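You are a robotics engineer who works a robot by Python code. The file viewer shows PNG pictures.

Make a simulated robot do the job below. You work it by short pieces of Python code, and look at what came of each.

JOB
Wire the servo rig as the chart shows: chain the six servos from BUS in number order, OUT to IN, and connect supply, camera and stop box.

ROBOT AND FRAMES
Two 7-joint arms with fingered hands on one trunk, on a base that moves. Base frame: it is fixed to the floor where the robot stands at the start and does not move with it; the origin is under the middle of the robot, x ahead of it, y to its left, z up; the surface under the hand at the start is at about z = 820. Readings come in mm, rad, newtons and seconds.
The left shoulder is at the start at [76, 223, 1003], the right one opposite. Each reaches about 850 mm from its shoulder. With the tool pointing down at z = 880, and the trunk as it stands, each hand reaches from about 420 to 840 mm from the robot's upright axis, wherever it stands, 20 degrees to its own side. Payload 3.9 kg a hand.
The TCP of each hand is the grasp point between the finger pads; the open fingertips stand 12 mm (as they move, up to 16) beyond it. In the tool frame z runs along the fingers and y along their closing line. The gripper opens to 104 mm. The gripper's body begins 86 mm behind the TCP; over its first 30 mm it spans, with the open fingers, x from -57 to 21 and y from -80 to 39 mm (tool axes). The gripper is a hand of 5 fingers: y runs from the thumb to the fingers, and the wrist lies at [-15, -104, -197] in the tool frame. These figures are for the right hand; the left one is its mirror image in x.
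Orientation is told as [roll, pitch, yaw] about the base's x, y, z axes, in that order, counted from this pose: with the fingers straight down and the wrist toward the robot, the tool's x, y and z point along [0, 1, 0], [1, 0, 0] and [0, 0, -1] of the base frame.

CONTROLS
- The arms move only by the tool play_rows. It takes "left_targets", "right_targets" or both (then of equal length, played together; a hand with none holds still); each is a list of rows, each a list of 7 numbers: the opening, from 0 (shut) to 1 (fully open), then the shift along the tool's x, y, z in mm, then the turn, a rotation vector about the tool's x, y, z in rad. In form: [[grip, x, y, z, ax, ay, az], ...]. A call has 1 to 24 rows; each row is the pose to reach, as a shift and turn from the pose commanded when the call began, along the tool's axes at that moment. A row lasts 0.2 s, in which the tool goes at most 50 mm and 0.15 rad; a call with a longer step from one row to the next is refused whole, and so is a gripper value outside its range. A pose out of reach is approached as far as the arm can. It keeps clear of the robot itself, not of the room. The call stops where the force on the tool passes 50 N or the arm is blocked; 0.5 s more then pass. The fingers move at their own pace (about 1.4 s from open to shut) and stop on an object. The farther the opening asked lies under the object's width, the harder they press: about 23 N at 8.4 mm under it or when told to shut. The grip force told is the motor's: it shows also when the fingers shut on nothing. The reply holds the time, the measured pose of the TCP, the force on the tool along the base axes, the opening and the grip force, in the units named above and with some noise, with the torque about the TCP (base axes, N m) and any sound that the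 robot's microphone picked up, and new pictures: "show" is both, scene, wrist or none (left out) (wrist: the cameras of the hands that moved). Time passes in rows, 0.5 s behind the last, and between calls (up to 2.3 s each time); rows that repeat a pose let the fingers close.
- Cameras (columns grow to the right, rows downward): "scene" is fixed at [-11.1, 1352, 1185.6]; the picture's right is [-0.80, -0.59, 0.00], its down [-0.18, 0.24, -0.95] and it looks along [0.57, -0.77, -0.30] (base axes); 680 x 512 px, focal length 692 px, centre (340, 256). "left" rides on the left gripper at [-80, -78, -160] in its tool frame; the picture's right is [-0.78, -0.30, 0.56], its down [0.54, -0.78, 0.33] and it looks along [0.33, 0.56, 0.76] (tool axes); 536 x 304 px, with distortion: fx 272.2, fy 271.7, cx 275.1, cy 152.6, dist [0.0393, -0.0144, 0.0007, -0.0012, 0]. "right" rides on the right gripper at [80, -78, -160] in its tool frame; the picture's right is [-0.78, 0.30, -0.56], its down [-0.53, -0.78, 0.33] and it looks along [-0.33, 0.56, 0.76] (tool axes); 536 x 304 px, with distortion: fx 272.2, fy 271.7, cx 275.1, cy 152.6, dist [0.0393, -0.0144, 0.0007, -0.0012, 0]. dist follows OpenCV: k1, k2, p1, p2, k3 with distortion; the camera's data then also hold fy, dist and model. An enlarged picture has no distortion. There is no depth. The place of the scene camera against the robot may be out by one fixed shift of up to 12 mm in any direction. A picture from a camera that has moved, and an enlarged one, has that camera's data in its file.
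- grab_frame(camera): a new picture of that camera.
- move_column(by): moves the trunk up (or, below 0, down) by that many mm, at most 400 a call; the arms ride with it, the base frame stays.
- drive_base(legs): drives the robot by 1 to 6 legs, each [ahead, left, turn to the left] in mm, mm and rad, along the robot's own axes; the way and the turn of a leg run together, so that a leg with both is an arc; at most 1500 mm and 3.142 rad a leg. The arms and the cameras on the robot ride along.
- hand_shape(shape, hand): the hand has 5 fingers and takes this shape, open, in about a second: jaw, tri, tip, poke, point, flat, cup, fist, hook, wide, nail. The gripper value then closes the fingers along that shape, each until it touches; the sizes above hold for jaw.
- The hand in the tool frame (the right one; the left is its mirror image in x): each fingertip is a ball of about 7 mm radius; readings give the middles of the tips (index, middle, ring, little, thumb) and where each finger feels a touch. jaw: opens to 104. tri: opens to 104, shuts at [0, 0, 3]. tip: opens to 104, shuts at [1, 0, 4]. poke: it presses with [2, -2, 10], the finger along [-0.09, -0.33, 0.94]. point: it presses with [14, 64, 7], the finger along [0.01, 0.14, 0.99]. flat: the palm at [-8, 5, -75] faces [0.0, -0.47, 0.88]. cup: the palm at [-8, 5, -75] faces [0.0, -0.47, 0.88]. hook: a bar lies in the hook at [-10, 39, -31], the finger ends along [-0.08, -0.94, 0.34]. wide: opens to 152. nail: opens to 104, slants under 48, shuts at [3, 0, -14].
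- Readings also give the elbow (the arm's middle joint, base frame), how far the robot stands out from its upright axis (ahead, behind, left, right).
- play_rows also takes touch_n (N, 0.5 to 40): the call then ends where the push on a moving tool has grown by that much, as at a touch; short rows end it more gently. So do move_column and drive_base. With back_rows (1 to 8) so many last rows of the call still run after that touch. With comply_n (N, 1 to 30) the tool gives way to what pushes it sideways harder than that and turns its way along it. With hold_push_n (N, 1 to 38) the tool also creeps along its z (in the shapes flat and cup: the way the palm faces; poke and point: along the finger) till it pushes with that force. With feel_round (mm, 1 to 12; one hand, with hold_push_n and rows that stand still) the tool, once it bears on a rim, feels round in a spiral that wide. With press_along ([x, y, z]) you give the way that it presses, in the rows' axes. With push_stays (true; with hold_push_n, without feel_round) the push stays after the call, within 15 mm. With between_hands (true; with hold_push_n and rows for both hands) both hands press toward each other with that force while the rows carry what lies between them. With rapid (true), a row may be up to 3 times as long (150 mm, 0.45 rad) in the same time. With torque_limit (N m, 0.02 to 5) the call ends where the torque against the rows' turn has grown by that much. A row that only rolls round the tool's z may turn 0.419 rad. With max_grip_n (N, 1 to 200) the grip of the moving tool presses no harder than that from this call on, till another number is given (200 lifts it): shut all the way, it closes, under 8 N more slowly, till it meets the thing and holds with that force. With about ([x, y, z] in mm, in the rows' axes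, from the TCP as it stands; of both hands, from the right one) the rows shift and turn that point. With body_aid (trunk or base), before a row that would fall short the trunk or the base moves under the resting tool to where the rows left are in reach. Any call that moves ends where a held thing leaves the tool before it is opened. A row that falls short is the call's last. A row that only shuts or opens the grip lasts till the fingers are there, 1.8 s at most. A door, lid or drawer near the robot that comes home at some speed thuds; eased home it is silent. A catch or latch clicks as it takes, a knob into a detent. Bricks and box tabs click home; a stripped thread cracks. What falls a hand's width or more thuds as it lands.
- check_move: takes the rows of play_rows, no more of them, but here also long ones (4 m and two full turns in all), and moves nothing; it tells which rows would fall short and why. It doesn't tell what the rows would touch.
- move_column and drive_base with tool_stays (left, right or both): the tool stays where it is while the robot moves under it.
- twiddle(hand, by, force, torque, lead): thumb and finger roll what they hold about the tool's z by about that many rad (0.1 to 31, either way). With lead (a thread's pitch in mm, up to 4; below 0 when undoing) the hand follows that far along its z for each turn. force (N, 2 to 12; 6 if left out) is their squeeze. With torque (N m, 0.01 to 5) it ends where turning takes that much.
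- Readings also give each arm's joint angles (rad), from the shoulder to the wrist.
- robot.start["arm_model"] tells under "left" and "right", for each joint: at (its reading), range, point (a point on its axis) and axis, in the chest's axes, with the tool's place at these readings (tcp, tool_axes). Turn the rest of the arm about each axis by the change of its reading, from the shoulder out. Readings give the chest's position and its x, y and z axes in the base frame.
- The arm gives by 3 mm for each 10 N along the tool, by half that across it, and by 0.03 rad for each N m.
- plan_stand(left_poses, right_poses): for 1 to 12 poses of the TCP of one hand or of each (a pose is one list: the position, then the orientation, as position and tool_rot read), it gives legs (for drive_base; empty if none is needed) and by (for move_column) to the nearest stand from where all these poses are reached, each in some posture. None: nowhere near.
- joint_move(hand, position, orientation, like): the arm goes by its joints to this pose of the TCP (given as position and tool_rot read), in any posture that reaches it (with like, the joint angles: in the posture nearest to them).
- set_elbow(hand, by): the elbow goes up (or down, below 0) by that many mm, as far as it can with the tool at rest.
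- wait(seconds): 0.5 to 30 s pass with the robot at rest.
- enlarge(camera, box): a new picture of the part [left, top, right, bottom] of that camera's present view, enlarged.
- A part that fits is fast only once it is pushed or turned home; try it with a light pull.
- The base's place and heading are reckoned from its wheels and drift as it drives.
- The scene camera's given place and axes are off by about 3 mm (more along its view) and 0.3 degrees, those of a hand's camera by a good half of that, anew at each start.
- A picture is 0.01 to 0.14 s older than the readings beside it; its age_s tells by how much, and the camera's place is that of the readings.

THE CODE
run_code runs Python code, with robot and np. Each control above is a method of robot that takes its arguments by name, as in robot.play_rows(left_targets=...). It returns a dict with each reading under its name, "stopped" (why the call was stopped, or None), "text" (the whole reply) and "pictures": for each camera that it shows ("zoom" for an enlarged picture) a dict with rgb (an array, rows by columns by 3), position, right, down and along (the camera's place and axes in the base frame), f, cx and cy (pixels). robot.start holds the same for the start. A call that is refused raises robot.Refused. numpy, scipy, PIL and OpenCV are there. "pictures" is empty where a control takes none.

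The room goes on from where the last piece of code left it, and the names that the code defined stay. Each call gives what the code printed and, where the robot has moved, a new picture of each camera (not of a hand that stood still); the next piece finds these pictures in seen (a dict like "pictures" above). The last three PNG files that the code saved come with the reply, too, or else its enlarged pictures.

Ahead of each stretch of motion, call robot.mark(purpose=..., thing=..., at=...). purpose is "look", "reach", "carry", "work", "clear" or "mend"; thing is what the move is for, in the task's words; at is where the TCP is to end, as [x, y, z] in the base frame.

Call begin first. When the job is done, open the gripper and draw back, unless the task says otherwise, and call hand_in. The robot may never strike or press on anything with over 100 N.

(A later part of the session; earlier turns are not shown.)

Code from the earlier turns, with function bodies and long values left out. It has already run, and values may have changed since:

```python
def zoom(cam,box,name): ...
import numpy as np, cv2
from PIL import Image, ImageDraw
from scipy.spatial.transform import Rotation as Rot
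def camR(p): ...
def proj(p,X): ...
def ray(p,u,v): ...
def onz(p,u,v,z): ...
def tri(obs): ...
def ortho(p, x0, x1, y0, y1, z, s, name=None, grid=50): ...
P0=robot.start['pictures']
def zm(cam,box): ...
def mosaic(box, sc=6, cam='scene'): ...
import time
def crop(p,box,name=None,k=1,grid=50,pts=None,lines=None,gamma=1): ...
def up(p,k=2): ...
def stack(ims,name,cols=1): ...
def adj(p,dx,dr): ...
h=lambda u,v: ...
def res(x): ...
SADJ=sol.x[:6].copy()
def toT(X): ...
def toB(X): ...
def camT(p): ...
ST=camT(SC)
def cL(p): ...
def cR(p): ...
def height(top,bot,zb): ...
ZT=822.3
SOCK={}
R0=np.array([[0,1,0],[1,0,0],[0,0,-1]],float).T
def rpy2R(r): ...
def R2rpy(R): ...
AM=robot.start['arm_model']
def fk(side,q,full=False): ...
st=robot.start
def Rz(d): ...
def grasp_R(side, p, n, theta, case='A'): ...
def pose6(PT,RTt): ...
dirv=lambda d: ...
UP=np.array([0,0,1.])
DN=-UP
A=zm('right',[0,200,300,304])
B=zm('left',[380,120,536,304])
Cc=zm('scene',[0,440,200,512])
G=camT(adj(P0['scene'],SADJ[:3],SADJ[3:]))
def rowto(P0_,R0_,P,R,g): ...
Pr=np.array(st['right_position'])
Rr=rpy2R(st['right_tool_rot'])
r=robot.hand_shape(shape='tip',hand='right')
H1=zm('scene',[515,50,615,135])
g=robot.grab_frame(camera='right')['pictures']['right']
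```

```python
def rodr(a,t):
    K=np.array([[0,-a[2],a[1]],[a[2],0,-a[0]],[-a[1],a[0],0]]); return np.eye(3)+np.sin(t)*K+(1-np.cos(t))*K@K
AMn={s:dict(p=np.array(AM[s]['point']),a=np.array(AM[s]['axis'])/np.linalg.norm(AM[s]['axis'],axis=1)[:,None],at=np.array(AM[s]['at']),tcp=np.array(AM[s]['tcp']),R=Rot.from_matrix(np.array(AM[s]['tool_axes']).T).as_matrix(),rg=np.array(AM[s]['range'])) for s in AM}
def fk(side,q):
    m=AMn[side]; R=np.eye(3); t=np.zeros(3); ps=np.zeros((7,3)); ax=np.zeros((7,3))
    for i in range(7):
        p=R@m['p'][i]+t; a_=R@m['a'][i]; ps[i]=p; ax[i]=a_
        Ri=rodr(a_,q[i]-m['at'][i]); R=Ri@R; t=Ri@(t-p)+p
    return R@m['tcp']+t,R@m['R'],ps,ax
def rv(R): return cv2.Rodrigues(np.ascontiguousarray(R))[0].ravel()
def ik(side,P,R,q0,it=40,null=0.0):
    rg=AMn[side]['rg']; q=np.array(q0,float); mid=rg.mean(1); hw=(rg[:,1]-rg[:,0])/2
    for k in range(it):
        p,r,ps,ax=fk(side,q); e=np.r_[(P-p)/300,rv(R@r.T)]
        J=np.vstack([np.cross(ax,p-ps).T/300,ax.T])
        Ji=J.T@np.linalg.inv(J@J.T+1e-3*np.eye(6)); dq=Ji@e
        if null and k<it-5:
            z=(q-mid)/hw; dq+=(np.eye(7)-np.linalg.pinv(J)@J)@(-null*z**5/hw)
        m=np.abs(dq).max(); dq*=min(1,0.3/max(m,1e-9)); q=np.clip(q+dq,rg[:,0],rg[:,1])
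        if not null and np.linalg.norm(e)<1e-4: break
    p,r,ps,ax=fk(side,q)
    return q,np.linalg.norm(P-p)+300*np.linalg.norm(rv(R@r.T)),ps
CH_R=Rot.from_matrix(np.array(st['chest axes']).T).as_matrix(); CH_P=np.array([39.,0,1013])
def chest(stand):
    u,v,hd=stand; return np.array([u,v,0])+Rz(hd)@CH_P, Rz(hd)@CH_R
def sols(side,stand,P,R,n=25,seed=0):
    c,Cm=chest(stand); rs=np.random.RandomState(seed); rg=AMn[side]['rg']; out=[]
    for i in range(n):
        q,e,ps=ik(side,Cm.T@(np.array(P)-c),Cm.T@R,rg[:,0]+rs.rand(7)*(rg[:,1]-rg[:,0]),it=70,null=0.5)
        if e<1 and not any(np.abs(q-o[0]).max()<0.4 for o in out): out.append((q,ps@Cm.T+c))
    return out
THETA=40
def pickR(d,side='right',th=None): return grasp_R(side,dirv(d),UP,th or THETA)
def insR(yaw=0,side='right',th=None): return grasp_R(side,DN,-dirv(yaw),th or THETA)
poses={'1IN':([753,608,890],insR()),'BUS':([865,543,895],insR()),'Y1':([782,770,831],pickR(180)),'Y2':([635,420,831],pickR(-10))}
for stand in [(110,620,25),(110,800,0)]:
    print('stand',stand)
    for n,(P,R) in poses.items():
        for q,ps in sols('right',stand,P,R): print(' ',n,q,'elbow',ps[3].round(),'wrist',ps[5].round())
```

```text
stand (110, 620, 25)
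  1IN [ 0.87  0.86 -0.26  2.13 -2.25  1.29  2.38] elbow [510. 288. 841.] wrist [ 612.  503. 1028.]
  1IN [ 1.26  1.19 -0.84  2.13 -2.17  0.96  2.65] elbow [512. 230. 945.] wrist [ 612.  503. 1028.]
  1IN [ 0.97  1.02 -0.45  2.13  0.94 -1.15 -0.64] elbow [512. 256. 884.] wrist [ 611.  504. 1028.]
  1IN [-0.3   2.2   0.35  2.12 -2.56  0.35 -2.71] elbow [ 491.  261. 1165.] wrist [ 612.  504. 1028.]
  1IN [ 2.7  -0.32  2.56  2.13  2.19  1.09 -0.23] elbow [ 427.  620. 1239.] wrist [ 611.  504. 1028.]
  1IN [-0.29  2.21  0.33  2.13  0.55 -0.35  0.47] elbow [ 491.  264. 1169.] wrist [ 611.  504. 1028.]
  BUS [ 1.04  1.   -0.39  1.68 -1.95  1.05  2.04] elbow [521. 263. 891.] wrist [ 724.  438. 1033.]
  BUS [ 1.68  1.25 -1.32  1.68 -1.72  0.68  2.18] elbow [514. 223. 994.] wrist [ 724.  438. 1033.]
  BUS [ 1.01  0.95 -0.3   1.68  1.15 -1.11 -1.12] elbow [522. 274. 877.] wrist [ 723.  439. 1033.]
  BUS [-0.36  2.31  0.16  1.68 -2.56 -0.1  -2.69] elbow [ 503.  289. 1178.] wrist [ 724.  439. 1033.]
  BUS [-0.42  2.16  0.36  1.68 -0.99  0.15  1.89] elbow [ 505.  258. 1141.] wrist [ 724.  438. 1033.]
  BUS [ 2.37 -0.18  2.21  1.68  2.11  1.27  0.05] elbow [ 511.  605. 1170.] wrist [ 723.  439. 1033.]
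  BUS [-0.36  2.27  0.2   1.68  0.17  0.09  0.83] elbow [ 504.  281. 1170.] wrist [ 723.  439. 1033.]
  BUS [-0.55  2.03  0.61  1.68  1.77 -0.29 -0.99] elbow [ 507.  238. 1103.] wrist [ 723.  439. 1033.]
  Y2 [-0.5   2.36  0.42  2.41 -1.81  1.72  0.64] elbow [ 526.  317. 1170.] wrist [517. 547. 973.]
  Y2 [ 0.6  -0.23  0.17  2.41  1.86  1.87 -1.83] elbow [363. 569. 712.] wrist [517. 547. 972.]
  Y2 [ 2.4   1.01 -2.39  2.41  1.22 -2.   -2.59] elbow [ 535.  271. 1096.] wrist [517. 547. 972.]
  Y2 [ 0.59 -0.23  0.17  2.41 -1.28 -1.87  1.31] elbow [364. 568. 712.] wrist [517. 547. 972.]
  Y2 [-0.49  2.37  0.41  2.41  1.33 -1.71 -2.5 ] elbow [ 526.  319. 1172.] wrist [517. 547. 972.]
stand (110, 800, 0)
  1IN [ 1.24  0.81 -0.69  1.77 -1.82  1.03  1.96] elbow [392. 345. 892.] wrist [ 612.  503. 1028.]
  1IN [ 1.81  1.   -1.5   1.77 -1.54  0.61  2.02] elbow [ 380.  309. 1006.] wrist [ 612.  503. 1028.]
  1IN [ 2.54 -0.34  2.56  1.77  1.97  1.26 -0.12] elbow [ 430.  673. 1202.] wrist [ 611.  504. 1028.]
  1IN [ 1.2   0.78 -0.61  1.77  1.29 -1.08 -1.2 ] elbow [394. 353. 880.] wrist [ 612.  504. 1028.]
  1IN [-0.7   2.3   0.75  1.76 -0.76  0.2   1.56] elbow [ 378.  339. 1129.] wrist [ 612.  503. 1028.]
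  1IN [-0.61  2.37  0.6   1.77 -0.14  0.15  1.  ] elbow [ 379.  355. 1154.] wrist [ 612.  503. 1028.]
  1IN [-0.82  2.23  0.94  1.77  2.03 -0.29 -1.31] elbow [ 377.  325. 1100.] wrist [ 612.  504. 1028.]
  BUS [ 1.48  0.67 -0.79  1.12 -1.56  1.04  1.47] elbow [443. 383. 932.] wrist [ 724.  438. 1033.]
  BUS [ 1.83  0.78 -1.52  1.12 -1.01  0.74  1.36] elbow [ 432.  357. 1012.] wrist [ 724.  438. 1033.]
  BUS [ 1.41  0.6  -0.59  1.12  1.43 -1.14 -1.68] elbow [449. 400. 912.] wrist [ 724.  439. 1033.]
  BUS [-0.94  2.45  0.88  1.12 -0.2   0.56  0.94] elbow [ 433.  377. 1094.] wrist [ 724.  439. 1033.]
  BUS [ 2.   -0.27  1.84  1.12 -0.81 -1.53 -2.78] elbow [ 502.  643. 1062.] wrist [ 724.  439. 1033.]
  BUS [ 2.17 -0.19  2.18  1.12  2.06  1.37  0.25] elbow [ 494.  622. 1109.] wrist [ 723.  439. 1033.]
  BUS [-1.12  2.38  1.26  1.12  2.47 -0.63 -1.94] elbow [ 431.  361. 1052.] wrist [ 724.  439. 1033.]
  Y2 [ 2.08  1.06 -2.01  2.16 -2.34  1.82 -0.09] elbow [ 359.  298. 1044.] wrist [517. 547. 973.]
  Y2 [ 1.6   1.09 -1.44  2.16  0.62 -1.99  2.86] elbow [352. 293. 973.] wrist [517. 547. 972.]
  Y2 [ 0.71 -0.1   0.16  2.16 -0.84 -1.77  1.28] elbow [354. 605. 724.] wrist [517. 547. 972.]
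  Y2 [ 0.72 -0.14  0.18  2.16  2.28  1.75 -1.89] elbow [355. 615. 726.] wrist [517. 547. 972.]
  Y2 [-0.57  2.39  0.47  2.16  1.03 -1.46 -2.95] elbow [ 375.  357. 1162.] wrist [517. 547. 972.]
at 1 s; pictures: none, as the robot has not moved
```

```python
from scipy.interpolate import splprep, splev
def clen(px,off,cam=ST,z=ZT+2):
    X=np.array([onz(cam,off[0]+u,off[1]+v,z+(4 if i in (0,len(px)-1) else 0))[:2] for i,(u,v) in enumerate(px)])
    tck,_=splprep(X.T,s=0,k=3); Y=np.array(splev(np.linspace(0,1,400),tck)).T
    return np.linalg.norm(np.diff(Y,axis=0),axis=1).sum().round(),X[0].round(),X[-1].round()
o=(2200,300)
print('Y2',clen([(231,698),(420,750),(620,777),(800,814),(950,852),(1050,856),(1100,826),(1075,797),(960,757),(830,722),(640,697),(480,681),(290,642)],o))
print('Y3',clen([(368,381),(450,440),(560,497),(650,562),(740,596),(830,602),(885,580),(850,550),(720,492),(570,416),(486,362)],o))
print('W',clen([(279,548),(420,600),(600,648),(760,700),(900,731),(990,728),(1025,692),(990,660),(880,630),(720,604),(520,563),(364,508)],o))
print('R',clen([(733,912),(790,822),(830,730),(840,670),(890,642),(970,638),(1040,652),(1066,690),(1050,740),(1005,780),(975,850),(928,945)],o))
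print('Y4',clen([(826,171),(720,146),(620,108),(562,75),(580,54),(640,50),(705,68),(780,115),(870,146),(954,160)],(1250,400)))
print('Y6',clen([(321/1,234),(360,244),(400,250)],(0,0)) if 0 else '')
print('G',clen([(405,423),(380,405),(352,381),(333,365),(331,354),(343,350),(360,353),(385,376),(412,396),(440,415)],(0,0),cam=G))
g=cR(P0['right']); print('Y6',clen([(124,168),(160,174),(200,181),(235,185),(250,196),(248,209),(232,215),(190,205),(150,202),(117,198)],(0,0),cam=g))
# chart corners by left camera and scene
Lc=cL(P0['left'])
crop(P0['left'],[0,0,270,190],'a.png',k=4,grid=20); crop(P0['scene'],[0,20,260,380],'b.png',k=3,grid=20)
```

```text
Y2 (np.float64(401.0), array([618., 423.]), array([612., 386.]))
Y3 (np.float64(395.0), array([626., 189.]), array([598., 163.]))
W (np.float64(397.0), array([626., 326.]), array([610., 291.]))
R (np.float64(385.0), array([501., 505.]), array([464., 510.]))
Y4 (np.float64(384.0), array([786., 123.]), array([752., 101.]))
Y6 
G (np.float64(392.0), array([565., 688.]), array([535., 664.]))
Y6 (np.float64(394.0), array([503.,   2.]), array([465.,   1.]))
at 1 s; pictures: a.png, b.png
```

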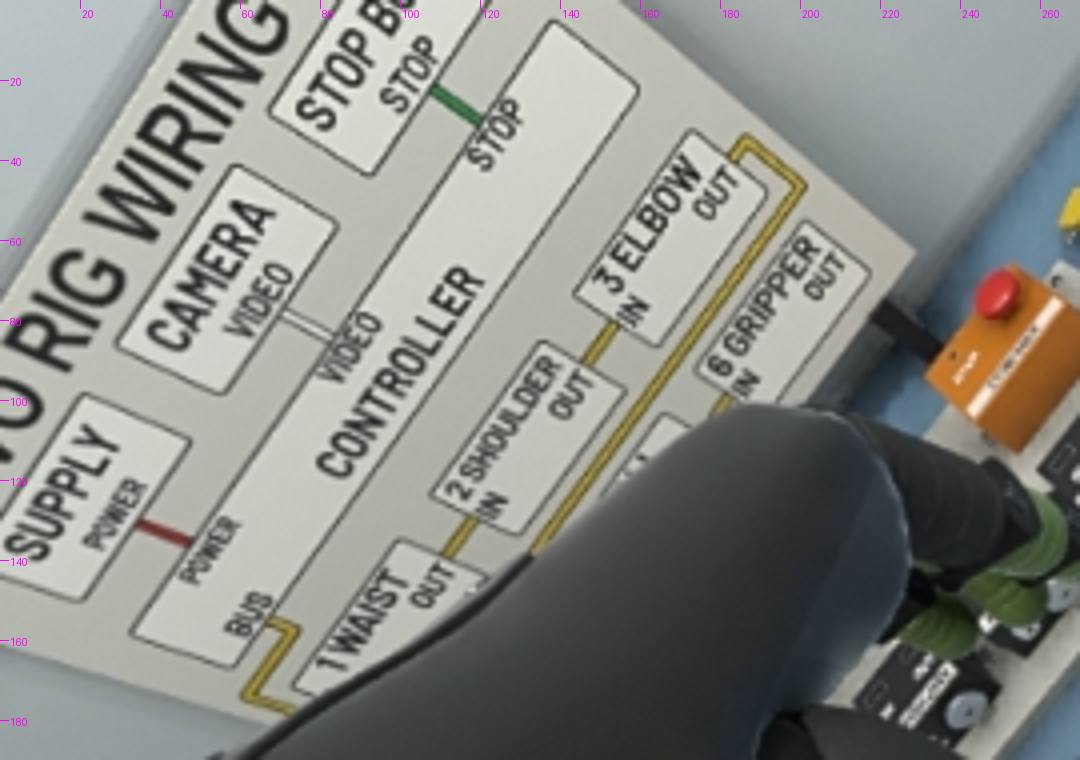

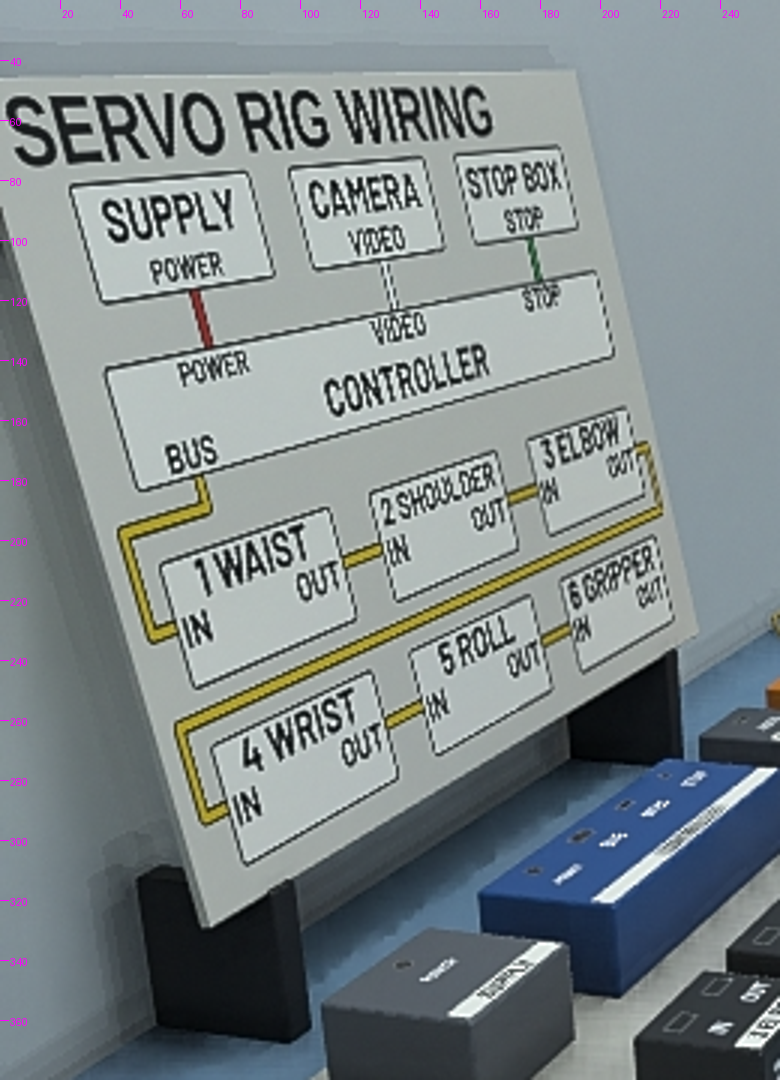

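```python
for n,l,s in [('low right',(229,63),(232,231)),('ctrl TL',(32.5,158),(35,143)),('supply TL',(21,98),(83,77)),('ctrl BR',(159.5,22),(204,138))]:
    print(n,tri([(Lc,*l),(G,*s)]))
# shelf edge: plane through each hand camera and the seen edge
Az=cR(zm('right',[0,200,300,304])) if 0 else None
for cam,pp in [(cR(P0['right']),[(50,254),(150,262)]),(Lc,[(470,270),(520,220)])]:
    for u,v in pp: print([onz(cam,u,v,z)[0].round() for z in (150,400,822)])
def interp(P0_,R0_,P1,R1,step=40,rstep=0.12):
    w=rv(R0_.T@R1); n=int(max(1,np.ceil(np.linalg.norm(np.array(P1)-P0_)/step),np.ceil(np.linalg.norm(w)/rstep)))
    return [(np.array(P0_)+(np.array(P1)-P0_)*k/n,R0_@Rot.from_rotvec(w*k/n).as_matrix()) for k in range(1,n+1)]
def margin(side,q):
    rg=AMn[side]['rg']; return np.minimum(q-rg[:,0],rg[:,1]-q)
key={'3IN':(SOCK['3IN']+[0,0,22],insR()),'1IN':(SOCK['1IN']+[0,0,22],insR()),'2OUT':(SOCK['2OUT']+[0,0,22],insR()),'4OUT':(SOCK['4OUT']+[0,0,22],insR()),
'BUS':(SOCK['BUS']+[0,0,22],insR()),'Y1':([782,808,831],pickR(180,th=25)),'Y1b':([782,770,831],pickR(180,th=25)),'Y2':([635,420,831],pickR(-10)),'W':([640,320,831],pickR(-22)),'Y3':([640,178,831],pickR(-47)),
'Y4':([770,132,831],pickR(148)),'Y5':([912,190,831],pickR(112)),'Y6':([465,20,831],pickR(90)),'R':([505,522,831],pickR(88)),'G':([553,698,831],pickR(135))}
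def best(side,stand,P,R,fam):
    # best margin in the family (sign of j6) with elbow above 930
    c,Cm=chest(stand); out=None
    for q0 in ([1.6,1.0,-1.4,1.7,1.4,-0.9,-1.0],[1.9,0.6,-1.5,1.4,1.4,-1.5,1.5],[2.0,1.2,-1.9,2.0,1.0,-1.6,2.5],[1.5,1.6,-1.5,1.0,0,-1,0]):
        q0=np.array(q0,float)
        if fam>0: q0[4]-=np.pi; q0[5]*=-1; q0[6]=(q0[6]+2*np.pi)%(2*np.pi)-np.pi
        for nul in (0,0.3):
            q,e,ps=ik(side,Cm.T@(np.array(P)-c),Cm.T@R,q0,it=40,null=nul); el=Cm@ps[3]+c
            if e<1 and el[2]>930 and q[5]*fam>0:
                m=margin(side,q).min()
                if out is None or m>out[0]: out=(m,q,el)
    return out
for stand in [(100,520,90),(100,300,90),(100,50,90),(70,620,55),(70,400,55),(70,150,55)]:
    s=''
    for n,(P,R) in key.items():
        o1=best('right',stand,P,R,-1); o2=best('right',stand,P,R,1)
        f=lambda o:'--' if o is None else '%.1f(%.1f)'%(o[0],o[1][6])
        s+=' %s:%s/%s'%(n,f(o1),f(o2))
    print(stand,s)
```

```text
low right (array([937.  , 273.05, 883.6 ]), [np.float64(0.21384084280124344), np.float64(0.21384084280086293)])
ctrl TL (array([ 970.  ,  663.45, 1080.11]), [np.float64(0.607346762805213), np.float64(0.6073467628051729)])
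supply TL (array([ 980.17,  556.97, 1141.73]), [np.float64(0.5653227531883633), np.float64(0.565322753187639)])
ctrl BR (array([ 963.49,  298.97, 1037.82]), [np.float64(0.009125067414416144), np.float64(0.009125067414799997)])
[np.float64(431.0), np.float64(420.0), np.float64(401.0)]
[np.float64(417.0), np.float64(409.0), np.float64(396.0)]
[np.float64(384.0), np.float64(379.0), np.float64(372.0)]
[np.float64(384.0), np.float64(380.0), np.float64(373.0)]
(100, 520, 90)  3IN:--/-- 1IN:--/-- 2OUT:--/-- 4OUT:--/-- BUS:--/-- Y1:0.6(-0.7)/0.7(2.3) Y1b:0.6(-0.8)/0.6(2.3) Y2:--/-- W:0.1(-1.5)/0.1(1.2) Y3:0.1(-2.7)/0.1(0.4) Y4:--/-- Y5:--/-- Y6:--/-- R:--/-- G:--/--
(100, 300, 90)  3IN:0.4(-0.1)/0.3(-2.7) 1IN:0.3(0.1)/0.3(-2.7) 2OUT:--/-- 4OUT:--/-- BUS:0.3(-0.7)/0.3(2.5) Y1:--/-- Y1b:0.4(-0.7)/0.4(2.4) Y2:0.1(-2.2)/0.1(0.9) W:0.0(-2.3)/0.0(0.9) Y3:0.0(-2.5)/0.0(0.7) Y4:--/-- Y5:--/-- Y6:--/-- R:--/-- G:0.2(1.4)/0.2(-1.8)
(100, 50, 90)  3IN:1.0(0.0)/0.0(3.0) 1IN:0.9(0.1)/0.0(-3.0) 2OUT:0.4(-0.1)/0.3(-2.7) 4OUT:0.1(-0.3)/0.0(-2.8) BUS:1.0(-0.2)/0.1(2.9) Y1:--/-- Y1b:--/-- Y2:--/-- W:--/-- Y3:0.3(-2.1)/0.3(1.0) Y4:0.1(-0.7)/0.2(2.2) Y5:0.3(0.0)/0.3(2.5) Y6:--/-- R:0.1(2.8)/0.1(-0.3) G:0.9(1.5)/0.8(-1.6)
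(70, 620, 55)  3IN:0.3(-0.3)/0.3(-2.7) 1IN:0.3(-0.6)/0.3(2.5) 2OUT:0.1(-1.6)/0.1(1.5) 4OUT:0.0(-2.1)/0.0(1.1) BUS:0.5(-1.3)/0.5(1.8) Y1:0.5(-0.8)/0.5(2.4) Y1b:0.5(-0.8)/0.5(2.3) Y2:--/-- W:0.1(-2.7)/0.1(0.3) Y3:0.2(-2.8)/0.2(0.3) Y4:--/-- Y5:--/-- Y6:--/-- R:--/-- G:0.2(0.2)/0.2(-2.7)
(70, 400, 55)  3IN:0.6(-0.1)/0.1(-2.9) 1IN:0.4(-0.1)/-- 2OUT:0.3(-0.4)/0.3(2.7) 4OUT:0.2(-1.3)/0.1(1.7) BUS:0.8(-0.5)/0.4(2.6) Y1:--/-- Y1b:--/-- Y2:0.0(-2.3)/0.0(0.8) W:--/-- Y3:0.3(-2.4)/0.3(0.7) Y4:--/-- Y5:--/-- Y6:--/-- R:--/-- G:0.4(1.3)/0.4(-1.7)
(70, 150, 55)  3IN:0.8(-0.1)/0.1(2.9) 1IN:1.0(-0.0)/0.2(-2.8) 2OUT:0.6(-0.1)/0.1(-2.9) 4OUT:0.3(-0.1)/0.1(-2.9) BUS:1.1(-0.4)/0.3(2.7) Y1:--/-- Y1b:--/-- Y2:0.0(-2.5)/0.1(0.6) W:0.0(-2.3)/0.1(0.8) Y3:--/0.0(1.1) Y4:0.5(-0.5)/0.5(2.5) Y5:0.5(-0.0)/-- Y6:--/-- R:0.3(2.7)/0.3(-0.3) G:1.0(1.3)/0.9(-1.9)
at 1 s; pictures: none, as the robot has not moved
```

```python
for cam,pp in [(cR(A),[(0,197),(200,207),(435,220)]),(cL(B),[(280,300),(400,195),(535,80)])]:
    for u,v in pp: print([onz(cam,u,v,z)[0].round() for z in (0,150,400,822)])
crop(B,[200,0,536,306],'a.png',k=3,grid=20)
# fast posture table: swivel sampling in chest frame
def swivel_scan(side,Pc,Rc,fam):
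    res_=[]
    seeds=([1.6,1.0,-1.4,1.7,1.4,-0.9,-1.0],[1.9,0.6,-1.5,1.4,1.4,-1.5,1.5],[2.0,1.2,-1.9,2.0,1.0,-1.6,2.5])
    return res_
import itertools
t0=time.time(); TAB={}
stands=[(u,v,hd) for (u,hd) in [(130,0),(0,0),(90,25),(0,25),(70,50),(80,70)] for v in (100,250,400,550,700,850)]
for sd in stands:
    c,Cm=chest(sd); sh=c+Cm@AMn['right']['p'][1]; row={}
    for n,(P,R) in key.items():
        w=np.array(P)+R@[-15,-104,-197]; d=np.linalg.norm(w-sh)
        row[n]=None if (d>640 or d<290) else best('right',sd,P,R,-1)
    TAB[sd]=row
    print(sd,' '.join('%s:%.1f(%.1f)'%(n,o[0],o[1][6]) for n,o in row.items() if o is not None and o[0]>0.15))
print(time.time()-t0)
```

```text
[np.float64(447.0), np.float64(439.0), np.float64(426.0), np.float64(404.0)]
[np.float64(447.0), np.float64(439.0), np.float64(426.0), np.float64(404.0)]
[np.float64(444.0), np.float64(436.0), np.float64(424.0), np.float64(403.0)]
[np.float64(481.0), np.float64(467.0), np.float64(444.0), np.float64(404.0)]
[np.float64(458.0), np.float64(447.0), np.float64(428.0), np.float64(397.0)]
[np.float64(431.0), np.float64(423.0), np.float64(410.0), np.float64(387.0)]
(130, 100, 0) 4OUT:0.4(-0.2)
(130, 250, 0) 2OUT:0.4(-0.2) 4OUT:0.8(-0.5) Y4:0.3(-0.7) R:0.2(2.3)
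(130, 400, 0) 1IN:0.4(-0.2) 2OUT:0.8(-0.5) 4OUT:0.6(-0.8) BUS:0.4(-0.8) W:0.2(-2.6) Y6:0.4(-0.2) G:0.3(0.9)
(130, 550, 0) 3IN:0.6(-0.2) 1IN:0.8(-0.2) 2OUT:0.6(-0.8) 4OUT:0.8(-1.5) BUS:0.8(-0.9) Y2:0.3(-2.6) W:0.2(-2.6) Y6:0.5(-0.3) G:0.7(0.9)
(130, 700, 0) 3IN:0.7(-0.6) 1IN:0.6(-0.8) 2OUT:0.8(-1.5) 4OUT:0.8(-1.9) BUS:1.1(-1.3) Y2:0.2(-2.8) Y6:0.3(-0.8) G:0.5(0.4)
(130, 850, 0) 3IN:0.7(-1.0) 1IN:0.7(-1.3) 2OUT:0.8(-1.9) 4OUT:0.6(-2.4) BUS:1.0(-1.8) Y2:0.2(2.8) W:0.2(2.8) Y3:0.2(2.8) R:0.2(0.2) G:0.6(-0.0)
(0, 100, 0) 4OUT:0.2(-1.0)
(0, 250, 0) 2OUT:0.2(-1.0) 4OUT:0.7(-1.0) Y6:0.3(1.0) R:0.3(2.2)
(0, 400, 0) 2OUT:0.7(-1.0) 4OUT:1.0(-1.3) Y6:0.7(0.1) R:0.6(2.0)
(0, 550, 0) 3IN:0.4(-0.9) 1IN:0.6(-0.9) 2OUT:1.0(-1.3) 4OUT:1.1(-1.7) Y6:0.4(-0.3) R:0.3(1.8) G:0.6(0.2)
(0, 700, 0) 3IN:0.8(-1.0) 1IN:0.9(-1.2) 2OUT:1.1(-1.7) 4OUT:0.6(-2.2) R:0.4(1.3) G:0.9(0.1)
(0, 850, 0) 3IN:1.1(-1.4) 1IN:1.1(-1.6) 2OUT:0.6(-2.2) Y2:0.3(2.7) W:0.4(2.6) Y3:0.5(2.5) R:0.6(0.4) G:0.7(-0.1)
(90, 100, 25) 2OUT:0.6(-0.1) 4OUT:0.8(-0.3) Y4:0.7(-0.3) Y5:0.5(0.1) R:0.3(2.4)
(90, 250, 25) 3IN:0.2(-0.4) 1IN:0.5(-0.1) 2OUT:0.8(-0.3) 4OUT:0.5(-0.4) BUS:0.6(-0.6) Y4:0.5(-0.5) Y5:0.5(-0.1) R:0.4(2.6) G:0.4(1.0)
(90, 400, 25) 3IN:0.7(-0.1) 1IN:0.8(-0.3) 2OUT:0.5(-0.4) 4OUT:0.5(-0.8) BUS:1.1(-0.6) Y2:0.2(-2.5) G:0.8(1.1)
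(90, 550, 25) 3IN:0.7(-0.3) 1IN:0.5(-0.3) 2OUT:0.5(-0.8) 4OUT:0.7(-1.7) BUS:0.9(-0.9) G:0.4(1.0)
(90, 700, 25) 3IN:0.5(-0.5) 1IN:0.5(-0.7) 2OUT:0.7(-1.7) 4OUT:0.7(-2.1) BUS:1.0(-1.3) G:0.3(0.4)
(90, 850, 25) 3IN:0.5(-1.1) 1IN:0.6(-1.6) 2OUT:0.7(-2.1) 4OUT:0.5(-2.5) BUS:0.7(-1.9) Y1:0.3(-1.1) Y1b:0.2(-1.2) Y2:0.2(2.6) W:0.4(2.6) Y3:0.3(2.7) G:0.4(-0.3)
(0, 100, 25) 2OUT:0.5(-0.5) 4OUT:1.0(-0.4) R:0.4(2.3)
(0, 250, 25) 1IN:0.3(-0.7) 2OUT:1.0(-0.4) 4OUT:0.9(-0.7) R:0.6(2.2) G:0.3(0.4)
(0, 400, 25) 3IN:0.7(-0.4) 1IN:0.9(-0.4) 2OUT:0.9(-0.7) 4OUT:0.8(-1.1) BUS:0.7(-1.1) Y2:0.2(-2.8) Y6:0.2(-0.3) G:0.9(0.7)
(0, 550, 25) 3IN:1.0(-0.6) 1IN:0.9(-0.6) 2OUT:0.8(-1.1) 4OUT:0.7(-1.8) BUS:1.0(-1.3) Y2:0.2(-2.8) Y6:0.3(-0.4) G:0.8(0.6)
(0, 700, 25) 3IN:0.8(-0.8) 1IN:0.8(-1.0) 2OUT:0.7(-1.8) 4OUT:0.5(-2.2) BUS:1.0(-1.7) G:0.7(0.1)
(0, 850, 25) 3IN:0.9(-1.3) 1IN:0.8(-1.6) 2OUT:0.5(-2.2) BUS:0.6(-2.1) Y2:0.3(2.7) W:0.4(2.6) Y3:0.4(2.6) R:0.3(-0.1) G:0.5(-0.3)
(70, 100, 50) 1IN:0.7(-0.1) 2OUT:0.8(-0.1) 4OUT:0.4(-0.1) BUS:0.7(-0.5) Y4:0.4(-0.4) Y5:0.9(0.2) R:0.4(2.6) G:0.6(1.0)
(70, 250, 50) 3IN:1.0(-0.0) 1IN:0.9(-0.1) 2OUT:0.4(-0.1) 4OUT:0.3(-0.4) BUS:1.1(-0.4) Y4:0.4(-0.6) Y5:0.5(-0.2) G:0.9(1.3)
(70, 400, 50) 3IN:0.7(-0.1) 1IN:0.5(-0.1) 2OUT:0.3(-0.4) 4OUT:0.3(-1.2) BUS:0.8(-0.5) Y3:0.2(-2.4) G:0.4(1.3)
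(70, 550, 50) 3IN:0.4(-0.1) 1IN:0.3(-0.3) 2OUT:0.3(-1.2) BUS:0.8(-0.9) Y1b:0.4(-0.8) Y3:0.3(-2.7) G:0.2(0.9)
(70, 700, 50) 3IN:0.3(-0.5) 1IN:0.4(-1.1) 4OUT:0.2(-2.2) BUS:0.5(-1.6) Y1:0.5(-0.8) Y1b:0.4(-0.9) Y3:0.2(2.8) G:0.2(-0.1)
(70, 850, 50) 3IN:0.2(-1.4) 1IN:0.2(-1.7) 2OUT:0.2(-2.2) BUS:0.5(-2.0) Y1:0.4(-1.1) Y1b:0.3(-1.1) W:0.2(-2.3) Y3:0.2(2.5)
(80, 100, 70) 3IN:1.0(-0.0) 1IN:1.0(0.0) 2OUT:0.5(0.0) 4OUT:0.2(-0.0) BUS:1.1(-0.3) Y4:0.5(-0.5) Y5:0.7(0.1) R:0.2(2.8) G:1.1(1.3)
(80, 250, 70) 3IN:0.8(-0.0) 1IN:0.6(0.0) 2OUT:0.2(-0.0) BUS:0.8(-0.3) Y3:0.3(-2.2) Y4:0.3(-0.7) Y5:0.6(-0.3) G:0.5(1.5)
(80, 400, 70) 3IN:0.4(0.0) 1IN:0.3(0.0) BUS:0.6(-0.7) Y1b:0.4(-0.7) G:0.2(1.3)
(80, 550, 70) 3IN:0.2(-0.2) BUS:0.2(-1.2) Y1:0.6(-0.7) Y1b:0.6(-0.7) Y3:0.2(-2.7)
(80, 700, 70) Y1:0.5(-0.9) Y1b:0.5(-0.9)
(80, 850, 70) BUS:0.2(-2.1) Y1:0.3(-1.2) Y1b:0.3(-1.3)
47.75458002090454
at 1 s; pictures: a.png
```

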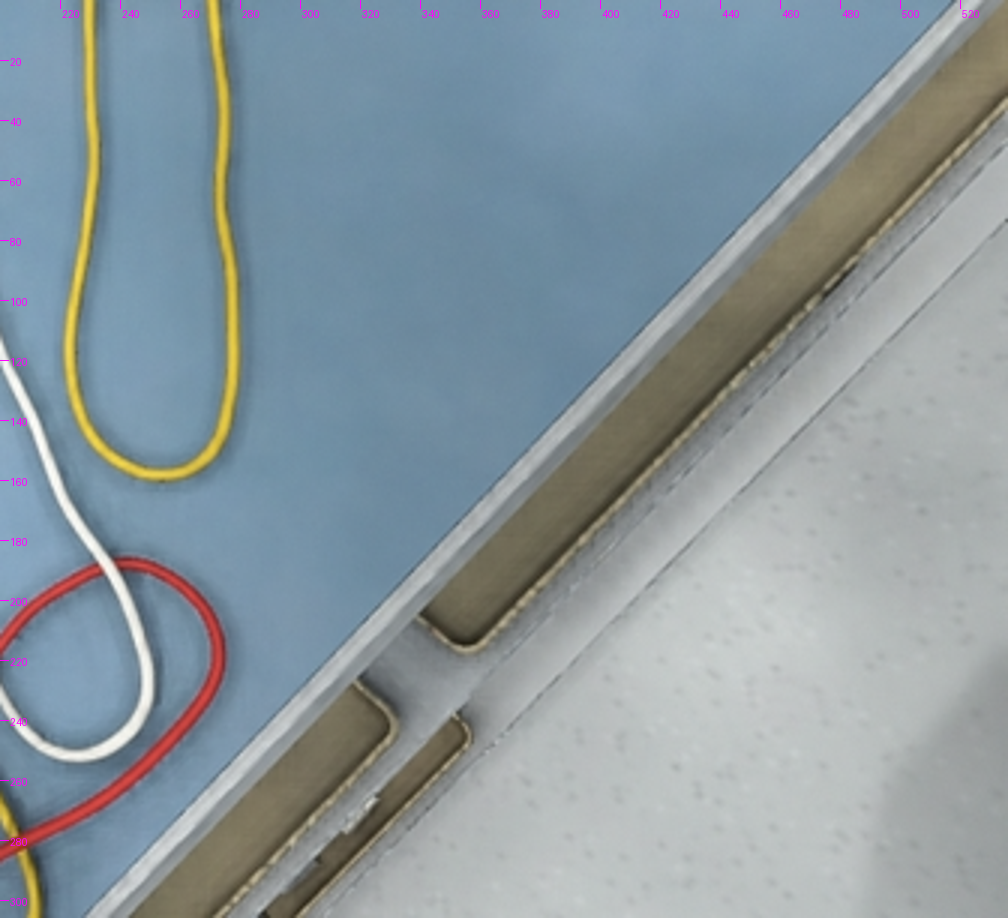

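```python
cur=r if 'right_position' in r else None
last=robot.grab_frame(camera='right'); print(last.keys())
Pr=np.array([430.6,73.0,1042.3]); Rr=rpy2R([-0.002,0.003,-0.001])
def rel(stand,P,R):
    u,v,hd=stand; M=Rz(hd).T; return M@(np.array(P,float)-[u,v,0])+[0.4,4.2,0],M@R
def rollpath(Pa,Ra,Pb,Rb,sign,n=4,lift=60):
    # turn about the tool z in the given sense, with the swing spread over the way
    D=Ra.T@Rb; zb=D[:,2]; ax=np.cross([0,0,1],zb); s=np.linalg.norm(ax); sw=ax/max(s,1e-9)*np.arctan2(s,zb[2])
    Tw=Rot.from_rotvec(-sw).as_matrix()@D; tw=np.arctan2(Tw[1,0],Tw[0,0])
    if sign and tw*sign<0: tw+=2*np.pi*sign
    out=[]
    for k in range(1,n+1):
        t=k/n; out.append((np.array(Pa)+(np.array(Pb)-Pa)*t+UP*lift*np.sin(np.pi*t),Ra@Rot.from_rotvec(sw*t).as_matrix()@Rot.from_rotvec([0,0,tw*t]).as_matrix()))
    return out
def chk(stand,seq):
    rows=[]; Pa=Pr; Ra=Rr; lab=[]
    for n,sign in seq:
        P,R=rel(stand,*key[n]); k=3
        for p,q in rollpath(Pa,Ra,P,R,sign,k): rows.append(rowto(Pr,Rr,p,q,0.25)); lab.append(n)
        Pa,Ra=P,R
    t=robot.check_move(right_targets=rows)['text'].split('\n')[0]
    return t[:330]
key['1OUT']=(SOCK['1OUT']+[0,0,22],insR(th=25)); key['2IN']=(SOCK['2IN']+[0,0,22],insR(th=25))
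for sd in [(90,850,25),(80,780,35),(70,750,45),(130,700,0),(100,780,15)]:
    print(sd)
    for seq in ([('Y2',1),('BUS',1),('Y1',0),('1OUT',0)],[('Y3',1),('2OUT',1),('3IN',0)]):
        try: print('   ',seq[0][0],chk(sd,seq))
        except Exception as e: print('   ',e)
```

```text
dict_keys(['stopped', 'text', 'taken', 'pictures'])
(90, 850, 25)
    Y2 right hand would fall short: row 2, 3, 4, 5, 6, 7, 8, 9, 10, 11, 12 (row 2: joint 4, 6 at its end (1 is at the shoulder); short by 113.0 mm and 0.349 rad; another posture of the arm reaches the last pose; with body_aid the robot looks for a place from which the rows are in reach)
    Y3 right hand would fall short: row 2, 3, 4, 5, 6, 7, 8 (row 2: joint 1, 6 at its end (1 is at the shoulder); short by 286.0 mm and 0.873 rad; another posture of the arm reaches the last pose; with body_aid the robot looks for a place from which the rows are in reach)
(80, 780, 35)
    Y2 right hand would fall short: row 1, 2, 3, 4, 5, 6, 7, 8, 9, 10, 11, 12 (row 1: the arm would meet the robot's body; short by 101.0 mm and 0.349 rad; another posture of the arm reaches the last pose; with body_aid the robot looks for a place from which the rows are in reach)
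    Y3 right hand would fall short: row 1, 2, 3, 4, 5, 6, 7, 8, 9 (row 1: the arm would meet the robot's body; short by 179.0 mm and 0.576 rad; another posture of the arm reaches the last pose; with body_aid the robot looks for a place from which the rows are in reach)
(70, 750, 45)
    Y2 right hand would fall short: row 1, 2, 3, 4, 5, 6, 7, 8, 9, 10, 11, 12 (row 1: the arm would meet the robot's body; short by 136.0 mm and 0.471 rad; another posture of the arm reaches the last pose; with body_aid the robot looks for a place from which the rows are in reach)
    Y3 right hand would fall short: row 1, 2, 3, 4, 5, 6, 7, 8, 9 (row 1: the arm would meet the robot's body; short by 213.0 mm and 0.716 rad; another posture of the arm reaches the last pose; with body_aid the robot looks for a place from which the rows are in reach)
(130, 700, 0)
    Y2 right hand would fall short: row 5, 6, 7, 8, 9, 10, 11, 12 (row 5: joint 3, 7 at its end (1 is at the shoulder); short by 30.0 mm and 1.676 rad; another posture of the arm reaches the last pose; with body_aid the robot looks for a place from which the rows are in reach)
    Y3 right hand would fall short: row 4, 5, 6, 7, 8 (row 4: joint 3, 7 at its end (1 is at the shoulder); short by 58.0 mm and 2.845 rad; another posture of the arm reaches the last pose; with body_aid the robot looks for a place from which the rows are in reach)
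(100, 780, 15)
    Y2 right hand would fall short: row 5, 6, 7, 8, 9, 10, 11, 12 (row 5: joint 3, 7 at its end (1 is at the shoulder); short by 34.0 mm and 2.025 rad; another posture of the arm reaches the last pose; with body_aid the robot looks for a place from which the rows are in reach)
    Y3 right hand would fall short: row 2, 3, 4, 5, 6 (row 2: joint 1, 6 at its end (1 is at the shoulder); short by 87.0 mm and 0.297 rad; another posture of the arm reaches the last pose; with body_aid the robot looks for a place from which the rows are in reach)
at 1 s; pictures: scene
```

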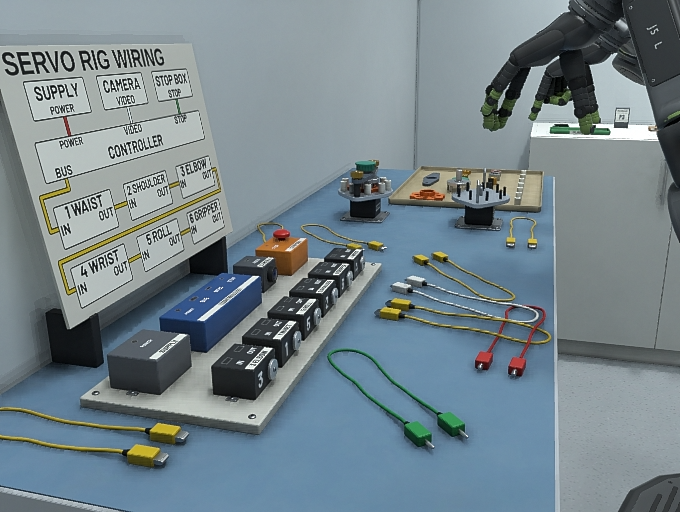

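```python
def fkB(side,Q):
    m=AMn[side]; N=len(Q); R=np.tile(np.eye(3),(N,1,1)); t=np.zeros((N,3)); ps=np.zeros((N,7,3)); ax=np.zeros((N,7,3))
    for i in range(7):
        p=R@m['p'][i]+t; ps[:,i]=p; ax[:,i]=R@m['a'][i]
        a_=m['a'][i]; K=np.array([[0,-a_[2],a_[1]],[a_[2],0,-a_[0]],[-a_[1],a_[0],0]]); d=Q[:,i]-m['at'][i]
        Ri=np.eye(3)+np.sin(d)[:,None,None]*K+(1-np.cos(d))[:,None,None]*(K@K)
        R=R@Ri; t=p-R@m['p'][i]
    return R@m['tcp']+t,R@m['R'],ps,ax
def ikB(side,P,R,Q,it=30,null=0.3):
    rg=AMn[side]['rg']; mid=rg.mean(1); hw=(rg[:,1]-rg[:,0])/2; Q=Q.copy()
    for k in range(it):
        p,r_,ps,ax=fkB(side,Q); e=np.c_[(P-p)/300,Rot.from_matrix(R@r_.transpose(0,2,1)).as_rotvec()]
        J=np.concatenate([np.cross(ax,p[:,None]-ps)/300,ax],2).transpose(0,2,1)
        Ji=J.transpose(0,2,1)@np.linalg.inv(J@J.transpose(0,2,1)+5e-4*np.eye(6)); dq=(Ji@e[...,None])[...,0]
        if null and k<it-5:
            z=(Q-mid)/hw; g=-null*z**5/hw
            el=ps[:,3]; Jz=np.cross(ax[:,:3],el[:,None]-ps[:,:3])@CH_R[2]; ez=el@CH_R[2]+1013
            g[:,:3]+=Jz/300*(np.clip(990-ez,0,150)/150*0.5)[:,None]
            dq+=g-(Ji@(J@g[...,None]))[...,0]
        m=np.abs(dq).max(1); dq*=np.minimum(1,0.4/np.maximum(m,1e-9))[:,None]; Q=np.clip(Q+dq,rg[:,0],rg[:,1])
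    p,r_,ps,ax=fkB(side,Q)
    return Q,np.linalg.norm(P-p,axis=1)+300*np.linalg.norm(Rot.from_matrix(R@r_.transpose(0,2,1)).as_rotvec(),axis=1),ps
# mirror check
qr=np.array([1.6,1.0,-1.4,1.7,1.4,-0.9,-1.0]); 
for sg in itertools.product([1,-1],repeat=5):
    s=np.array([1,1,sg[0],1,sg[1],sg[2],sg[3]]); 
    if sg[4]>0 and np.linalg.norm(fk('left',qr*s)[0]-fk('right',qr)[0]*[1,-1,1])<15: print(s); MIR=s
def umax(hd): 
    a_=np.radians(abs(hd)); return 425-25-max(x*np.cos(a_)+y*np.sin(a_) for x,y in [(260,150),(210,288)])
SG=[(round(umax(hd))-du,v,hd) for hd in (-60,-45,-30,-15,0,15,30,45,60) for du in (0,70,140) for v in range(-150,901,50)]
CC=[chest(s) for s in SG]; cC=np.array([c for c,_ in CC]); cM=np.array([m for _,m in CC]); print(len(SG),[round(umax(h_)) for h_ in (0,15,30,45,60)])
def table(side,P,R,fam):
    Pc=np.einsum('nji,nj->ni',cM,np.array(P)-cC); Rc=cM.transpose(0,2,1)@R; bm=np.full(len(SG),-1.); bq=np.zeros((len(SG),7))
    for q0 in ([1.6,1.0,-1.4,1.7,1.4,-0.9,-1.0],[1.9,0.6,-1.5,1.4,1.4,-1.5,1.0],[2.0,1.0,-1.9,2.0,1.0,-1.6,2.5]):
        q0=np.array(q0,float)
        if fam>0: q0[4]-=np.pi; q0[5]*=-1; q0[6]=(q0[6]+2*np.pi)%(2*np.pi)-np.pi
        if side=='left': q0=q0*MIR
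        Q,e,ps=ikB(side,Pc,Rc,np.tile(q0,(len(SG),1))); rg=AMn[side]['rg']
        mg=np.minimum(Q-rg[:,0],rg[:,1]-Q); mg[:,3]=np.minimum(mg[:,3],Q[:,3]-0.3); mg=mg.min(1)
        Qm=Q*(MIR if side=='left' else 1); ez=ps[:,3]@CH_R[2]+1013
        ok=(e<1)&(ez>930)&(Qm[:,5]*fam>0)&(Qm[:,0]>0.5)&(mg>bm); bm[ok]=mg[ok]; bq[ok]=Qm[ok]
    return bm,bq
PL={'Y1':([782,790,831],180),'Y2':([632,402,831],-10),'W':([632,303,831],-22),'Y3':([626,165,831],-47),'Y4':([755,120,831],148),'Y5':([893,178,831],112),'Y6':([483,20,831],90),'R':([486,525,831],88),'G':([540,688,831],135)}
t0=time.time(); TB={}
for side in ('left','right'):
    for fam in (-1,1):
        for n,(P,d) in PL.items(): TB[side,fam,n]=table(side,P,pickR(d,side,25 if n=='Y1' else 40),fam)
        for n in SOCK: TB[side,fam,n]=table(side,SOCK[n]+[0,0,22],insR(0,side),fam)
print(time.time()-t0)
def show(side,fam,ns,k=4):
    m=np.min([TB[side,fam,n][0] for n in ns],0); idx=np.argsort(-m)[:k]
    print(side,fam,ns,' | '.join('%s %.2f'%(SG[i],m[i]) for i in idx if m[i]>0))
for ns in (['Y1','1OUT','2IN'],['Y1','BUS','1IN'],['Y2','BUS','1IN'],['Y2','1OUT','2IN'],['Y3','2OUT','3IN'],['Y3','6IN','5OUT'],['Y4','4IN','3OUT'],['Y5','4OUT','5IN'],['Y6','6IN','5OUT'],['Y6','4OUT','5IN'],['W','VID','CAM'],['R','SUP','PWR'],['G','STP','SBX']):
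    for side in ('left','right'):
        for fam in (-1,1): show(side,fam,ns,3)
```

```text
[1 1 1 1 1 1 1]
594 [140, 110, 74, 48, 46]
73.74664163589478
left -1 ['Y1', '1OUT', '2IN'] (46, 900, -60) 0.40 | (46, 850, -60) 0.35 | (46, 800, -60) 0.29
left 1 ['Y1', '1OUT', '2IN'] (48, 750, -45) 0.09 | (48, 800, -45) 0.08 | (48, 850, -45) 0.07
right -1 ['Y1', '1OUT', '2IN'] (48, 800, 45) 0.25 | (48, 750, 45) 0.23 | (48, 850, 45) 0.20
right 1 ['Y1', '1OUT', '2IN'] (48, 800, 45) 0.25 | (48, 750, 45) 0.23 | (48, 850, 45) 0.19
left -1 ['Y1', 'BUS', '1IN'] (46, 900, -60) 0.40 | (46, 850, -60) 0.35 | (46, 800, -60) 0.29
left 1 ['Y1', 'BUS', '1IN'] (48, 750, -45) 0.13 | (46, 750, -60) 0.11 | (48, 800, -45) 0.10
right -1 ['Y1', 'BUS', '1IN'] (46, 600, 60) 0.30 | (48, 800, 45) 0.25 | (46, 650, 60) 0.24
right 1 ['Y1', 'BUS', '1IN'] (46, 600, 60) 0.30 | (48, 800, 45) 0.25 | (48, 750, 45) 0.23
left -1 ['Y2', 'BUS', '1IN'] (110, 400, -15) 0.29 | (110, 350, -15) 0.28 | (110, 450, -15) 0.27
left 1 ['Y2', 'BUS', '1IN'] (110, 300, 15) 0.35 | (70, 300, 0) 0.32 | (70, 350, 0) 0.32
right -1 ['Y2', 'BUS', '1IN'] (4, 850, 30) 0.38 | (74, 900, 30) 0.35 | (-22, 800, 45) 0.34
right 1 ['Y2', 'BUS', '1IN'] (4, 850, 30) 0.40 | (-22, 750, 45) 0.39 | (-94, 600, 60) 0.38
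left -1 ['Y2', '1OUT', '2IN'] (-30, 150, -15) 0.29 | (110, 400, -15) 0.29 | (110, 350, -15) 0.28
left 1 ['Y2', '1OUT', '2IN'] (40, 250, 15) 0.44 | (110, 100, 15) 0.43 | (0, 200, 0) 0.40
right -1 ['Y2', '1OUT', '2IN'] (4, 900, 30) 0.48 | (-92, 800, 45) 0.42 | (-66, 850, 30) 0.41
right 1 ['Y2', '1OUT', '2IN'] (-92, 800, 45) 0.48 | (-92, 750, 45) 0.48 | (0, 850, 0) 0.45
left -1 ['Y3', '2OUT', '3IN'] (-94, 650, -60) 0.52 | (-92, 550, -45) 0.49 | (-66, 500, -30) 0.47
left 1 ['Y3', '2OUT', '3IN'] (-92, 550, -45) 0.62 | (-66, 450, -30) 0.60 | (-92, 500, -45) 0.59
right -1 ['Y3', '2OUT', '3IN'] (-22, 850, 45) 0.50 | (74, 900, 30) 0.50 | (4, 900, 30) 0.45
right 1 ['Y3', '2OUT', '3IN'] (74, 900, 30) 0.60 | (-92, 750, 45) 0.58 | (4, 850, 30) 0.54
left -1 ['Y3', '6IN', '5OUT'] (0, 150, 0) 0.55 | (-30, 150, -15) 0.53 | (-94, 650, -60) 0.52
left 1 ['Y3', '6IN', '5OUT'] (-92, 550, -45) 0.61 | (-66, 450, -30) 0.60 | (-92, 500, -45) 0.59
right -1 ['Y3', '6IN', '5OUT'] (74, 900, 30) 0.50 | (-22, 800, 45) 0.44 | (4, 850, 30) 0.42
right 1 ['Y3', '6IN', '5OUT'] (74, 850, 30) 0.57 | (74, 900, 30) 0.57 | (-22, 800, 45) 0.52
left -1 ['Y4', '4IN', '3OUT'] 
left 1 ['Y4', '4IN', '3OUT'] 
right -1 ['Y4', '4IN', '3OUT'] (74, 250, 30) 0.47 | (46, 100, 60) 0.42 | (46, 150, 60) 0.41
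right 1 ['Y4', '4IN', '3OUT'] (74, 350, 30) 0.19 | (110, 300, 15) 0.18 | (74, 250, 30) 0.17
left -1 ['Y5', '4OUT', '5IN'] 
left 1 ['Y5', '4OUT', '5IN'] 
right -1 ['Y5', '4OUT', '5IN'] (46, 0, 60) 0.61 | (48, 100, 45) 0.58 | (48, 150, 45) 0.51
right 1 ['Y5', '4OUT', '5IN'] (110, 350, 15) 0.16 | (74, 350, 30) 0.15 | (74, 300, 30) 0.12
left -1 ['Y6', '6IN', '5OUT'] (110, -50, -15) 0.12 | (110, 0, -15) 0.10 | (74, 0, -30) 0.10
left 1 ['Y6', '6IN', '5OUT'] (110, -50, -15) 0.18 | (110, 0, -15) 0.17 | (74, 0, -30) 0.16
right -1 ['Y6', '6IN', '5OUT'] (70, 450, 0) 0.61 | (-30, 400, 15) 0.59 | (-30, 450, 15) 0.59
right 1 ['Y6', '6IN', '5OUT'] (40, 600, 15) 0.60 | (140, 650, 0) 0.60 | (-30, 600, 15) 0.53
left -1 ['Y6', '4OUT', '5IN'] (110, -50, -15) 0.12 | (110, 0, -15) 0.10 | (74, 0, -30) 0.10
left 1 ['Y6', '4OUT', '5IN'] (110, -50, -15) 0.18 | (110, 0, -15) 0.17 | (74, 0, -30) 0.16
right -1 ['Y6', '4OUT', '5IN'] (70, 450, 0) 0.61 | (-30, 400, 15) 0.59 | (-30, 450, 15) 0.59
right 1 ['Y6', '4OUT', '5IN'] (40, 600, 15) 0.60 | (140, 650, 0) 0.60 | (-30, 600, 15) 0.53
left -1 ['W', 'VID', 'CAM'] (74, 350, -30) 0.26 | (74, 400, -30) 0.25 | (48, 500, -45) 0.22
left 1 ['W', 'VID', 'CAM'] (70, 250, 0) 0.37 | (70, 200, 0) 0.37 | (70, 300, 0) 0.37
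right -1 ['W', 'VID', 'CAM'] (110, 850, 15) 0.31 | (74, 800, 30) 0.29 | (140, 850, 0) 0.27
right 1 ['W', 'VID', 'CAM'] (74, 800, 30) 0.41 | (-24, 550, 60) 0.34 | (110, 850, 15) 0.33
left -1 ['R', 'SUP', 'PWR'] (46, 350, -60) 0.23 | (140, 350, 0) 0.12 | (110, 450, -15) 0.11
left 1 ['R', 'SUP', 'PWR'] (46, 350, -60) 0.25 | (110, 450, -15) 0.17 | (140, 350, 0) 0.16
right -1 ['R', 'SUP', 'PWR'] (40, 900, 15) 0.38 | (40, 850, 15) 0.35 | (70, 900, 0) 0.35
right 1 ['R', 'SUP', 'PWR'] (40, 900, 15) 0.36 | (40, 850, 15) 0.35 | (140, 900, 0) 0.33
left -1 ['G', 'STP', 'SBX'] (46, 750, -60) 0.24 | (48, 700, -45) 0.22 | (46, 700, -60) 0.21
left 1 ['G', 'STP', 'SBX'] (74, 650, -30) 0.24 | (46, 400, -60) 0.24 | (46, 450, -60) 0.24
right -1 ['G', 'STP', 'SBX'] (48, 250, 45) 0.90 | (46, 100, 60) 0.89 | (-22, 350, 45) 0.88
right 1 ['G', 'STP', 'SBX'] (-22, 300, 45) 0.80 | (-22, 350, 45) 0.80 | (-24, 300, 60) 0.76
at 1 s; pictures: none, as the robot has not moved
```

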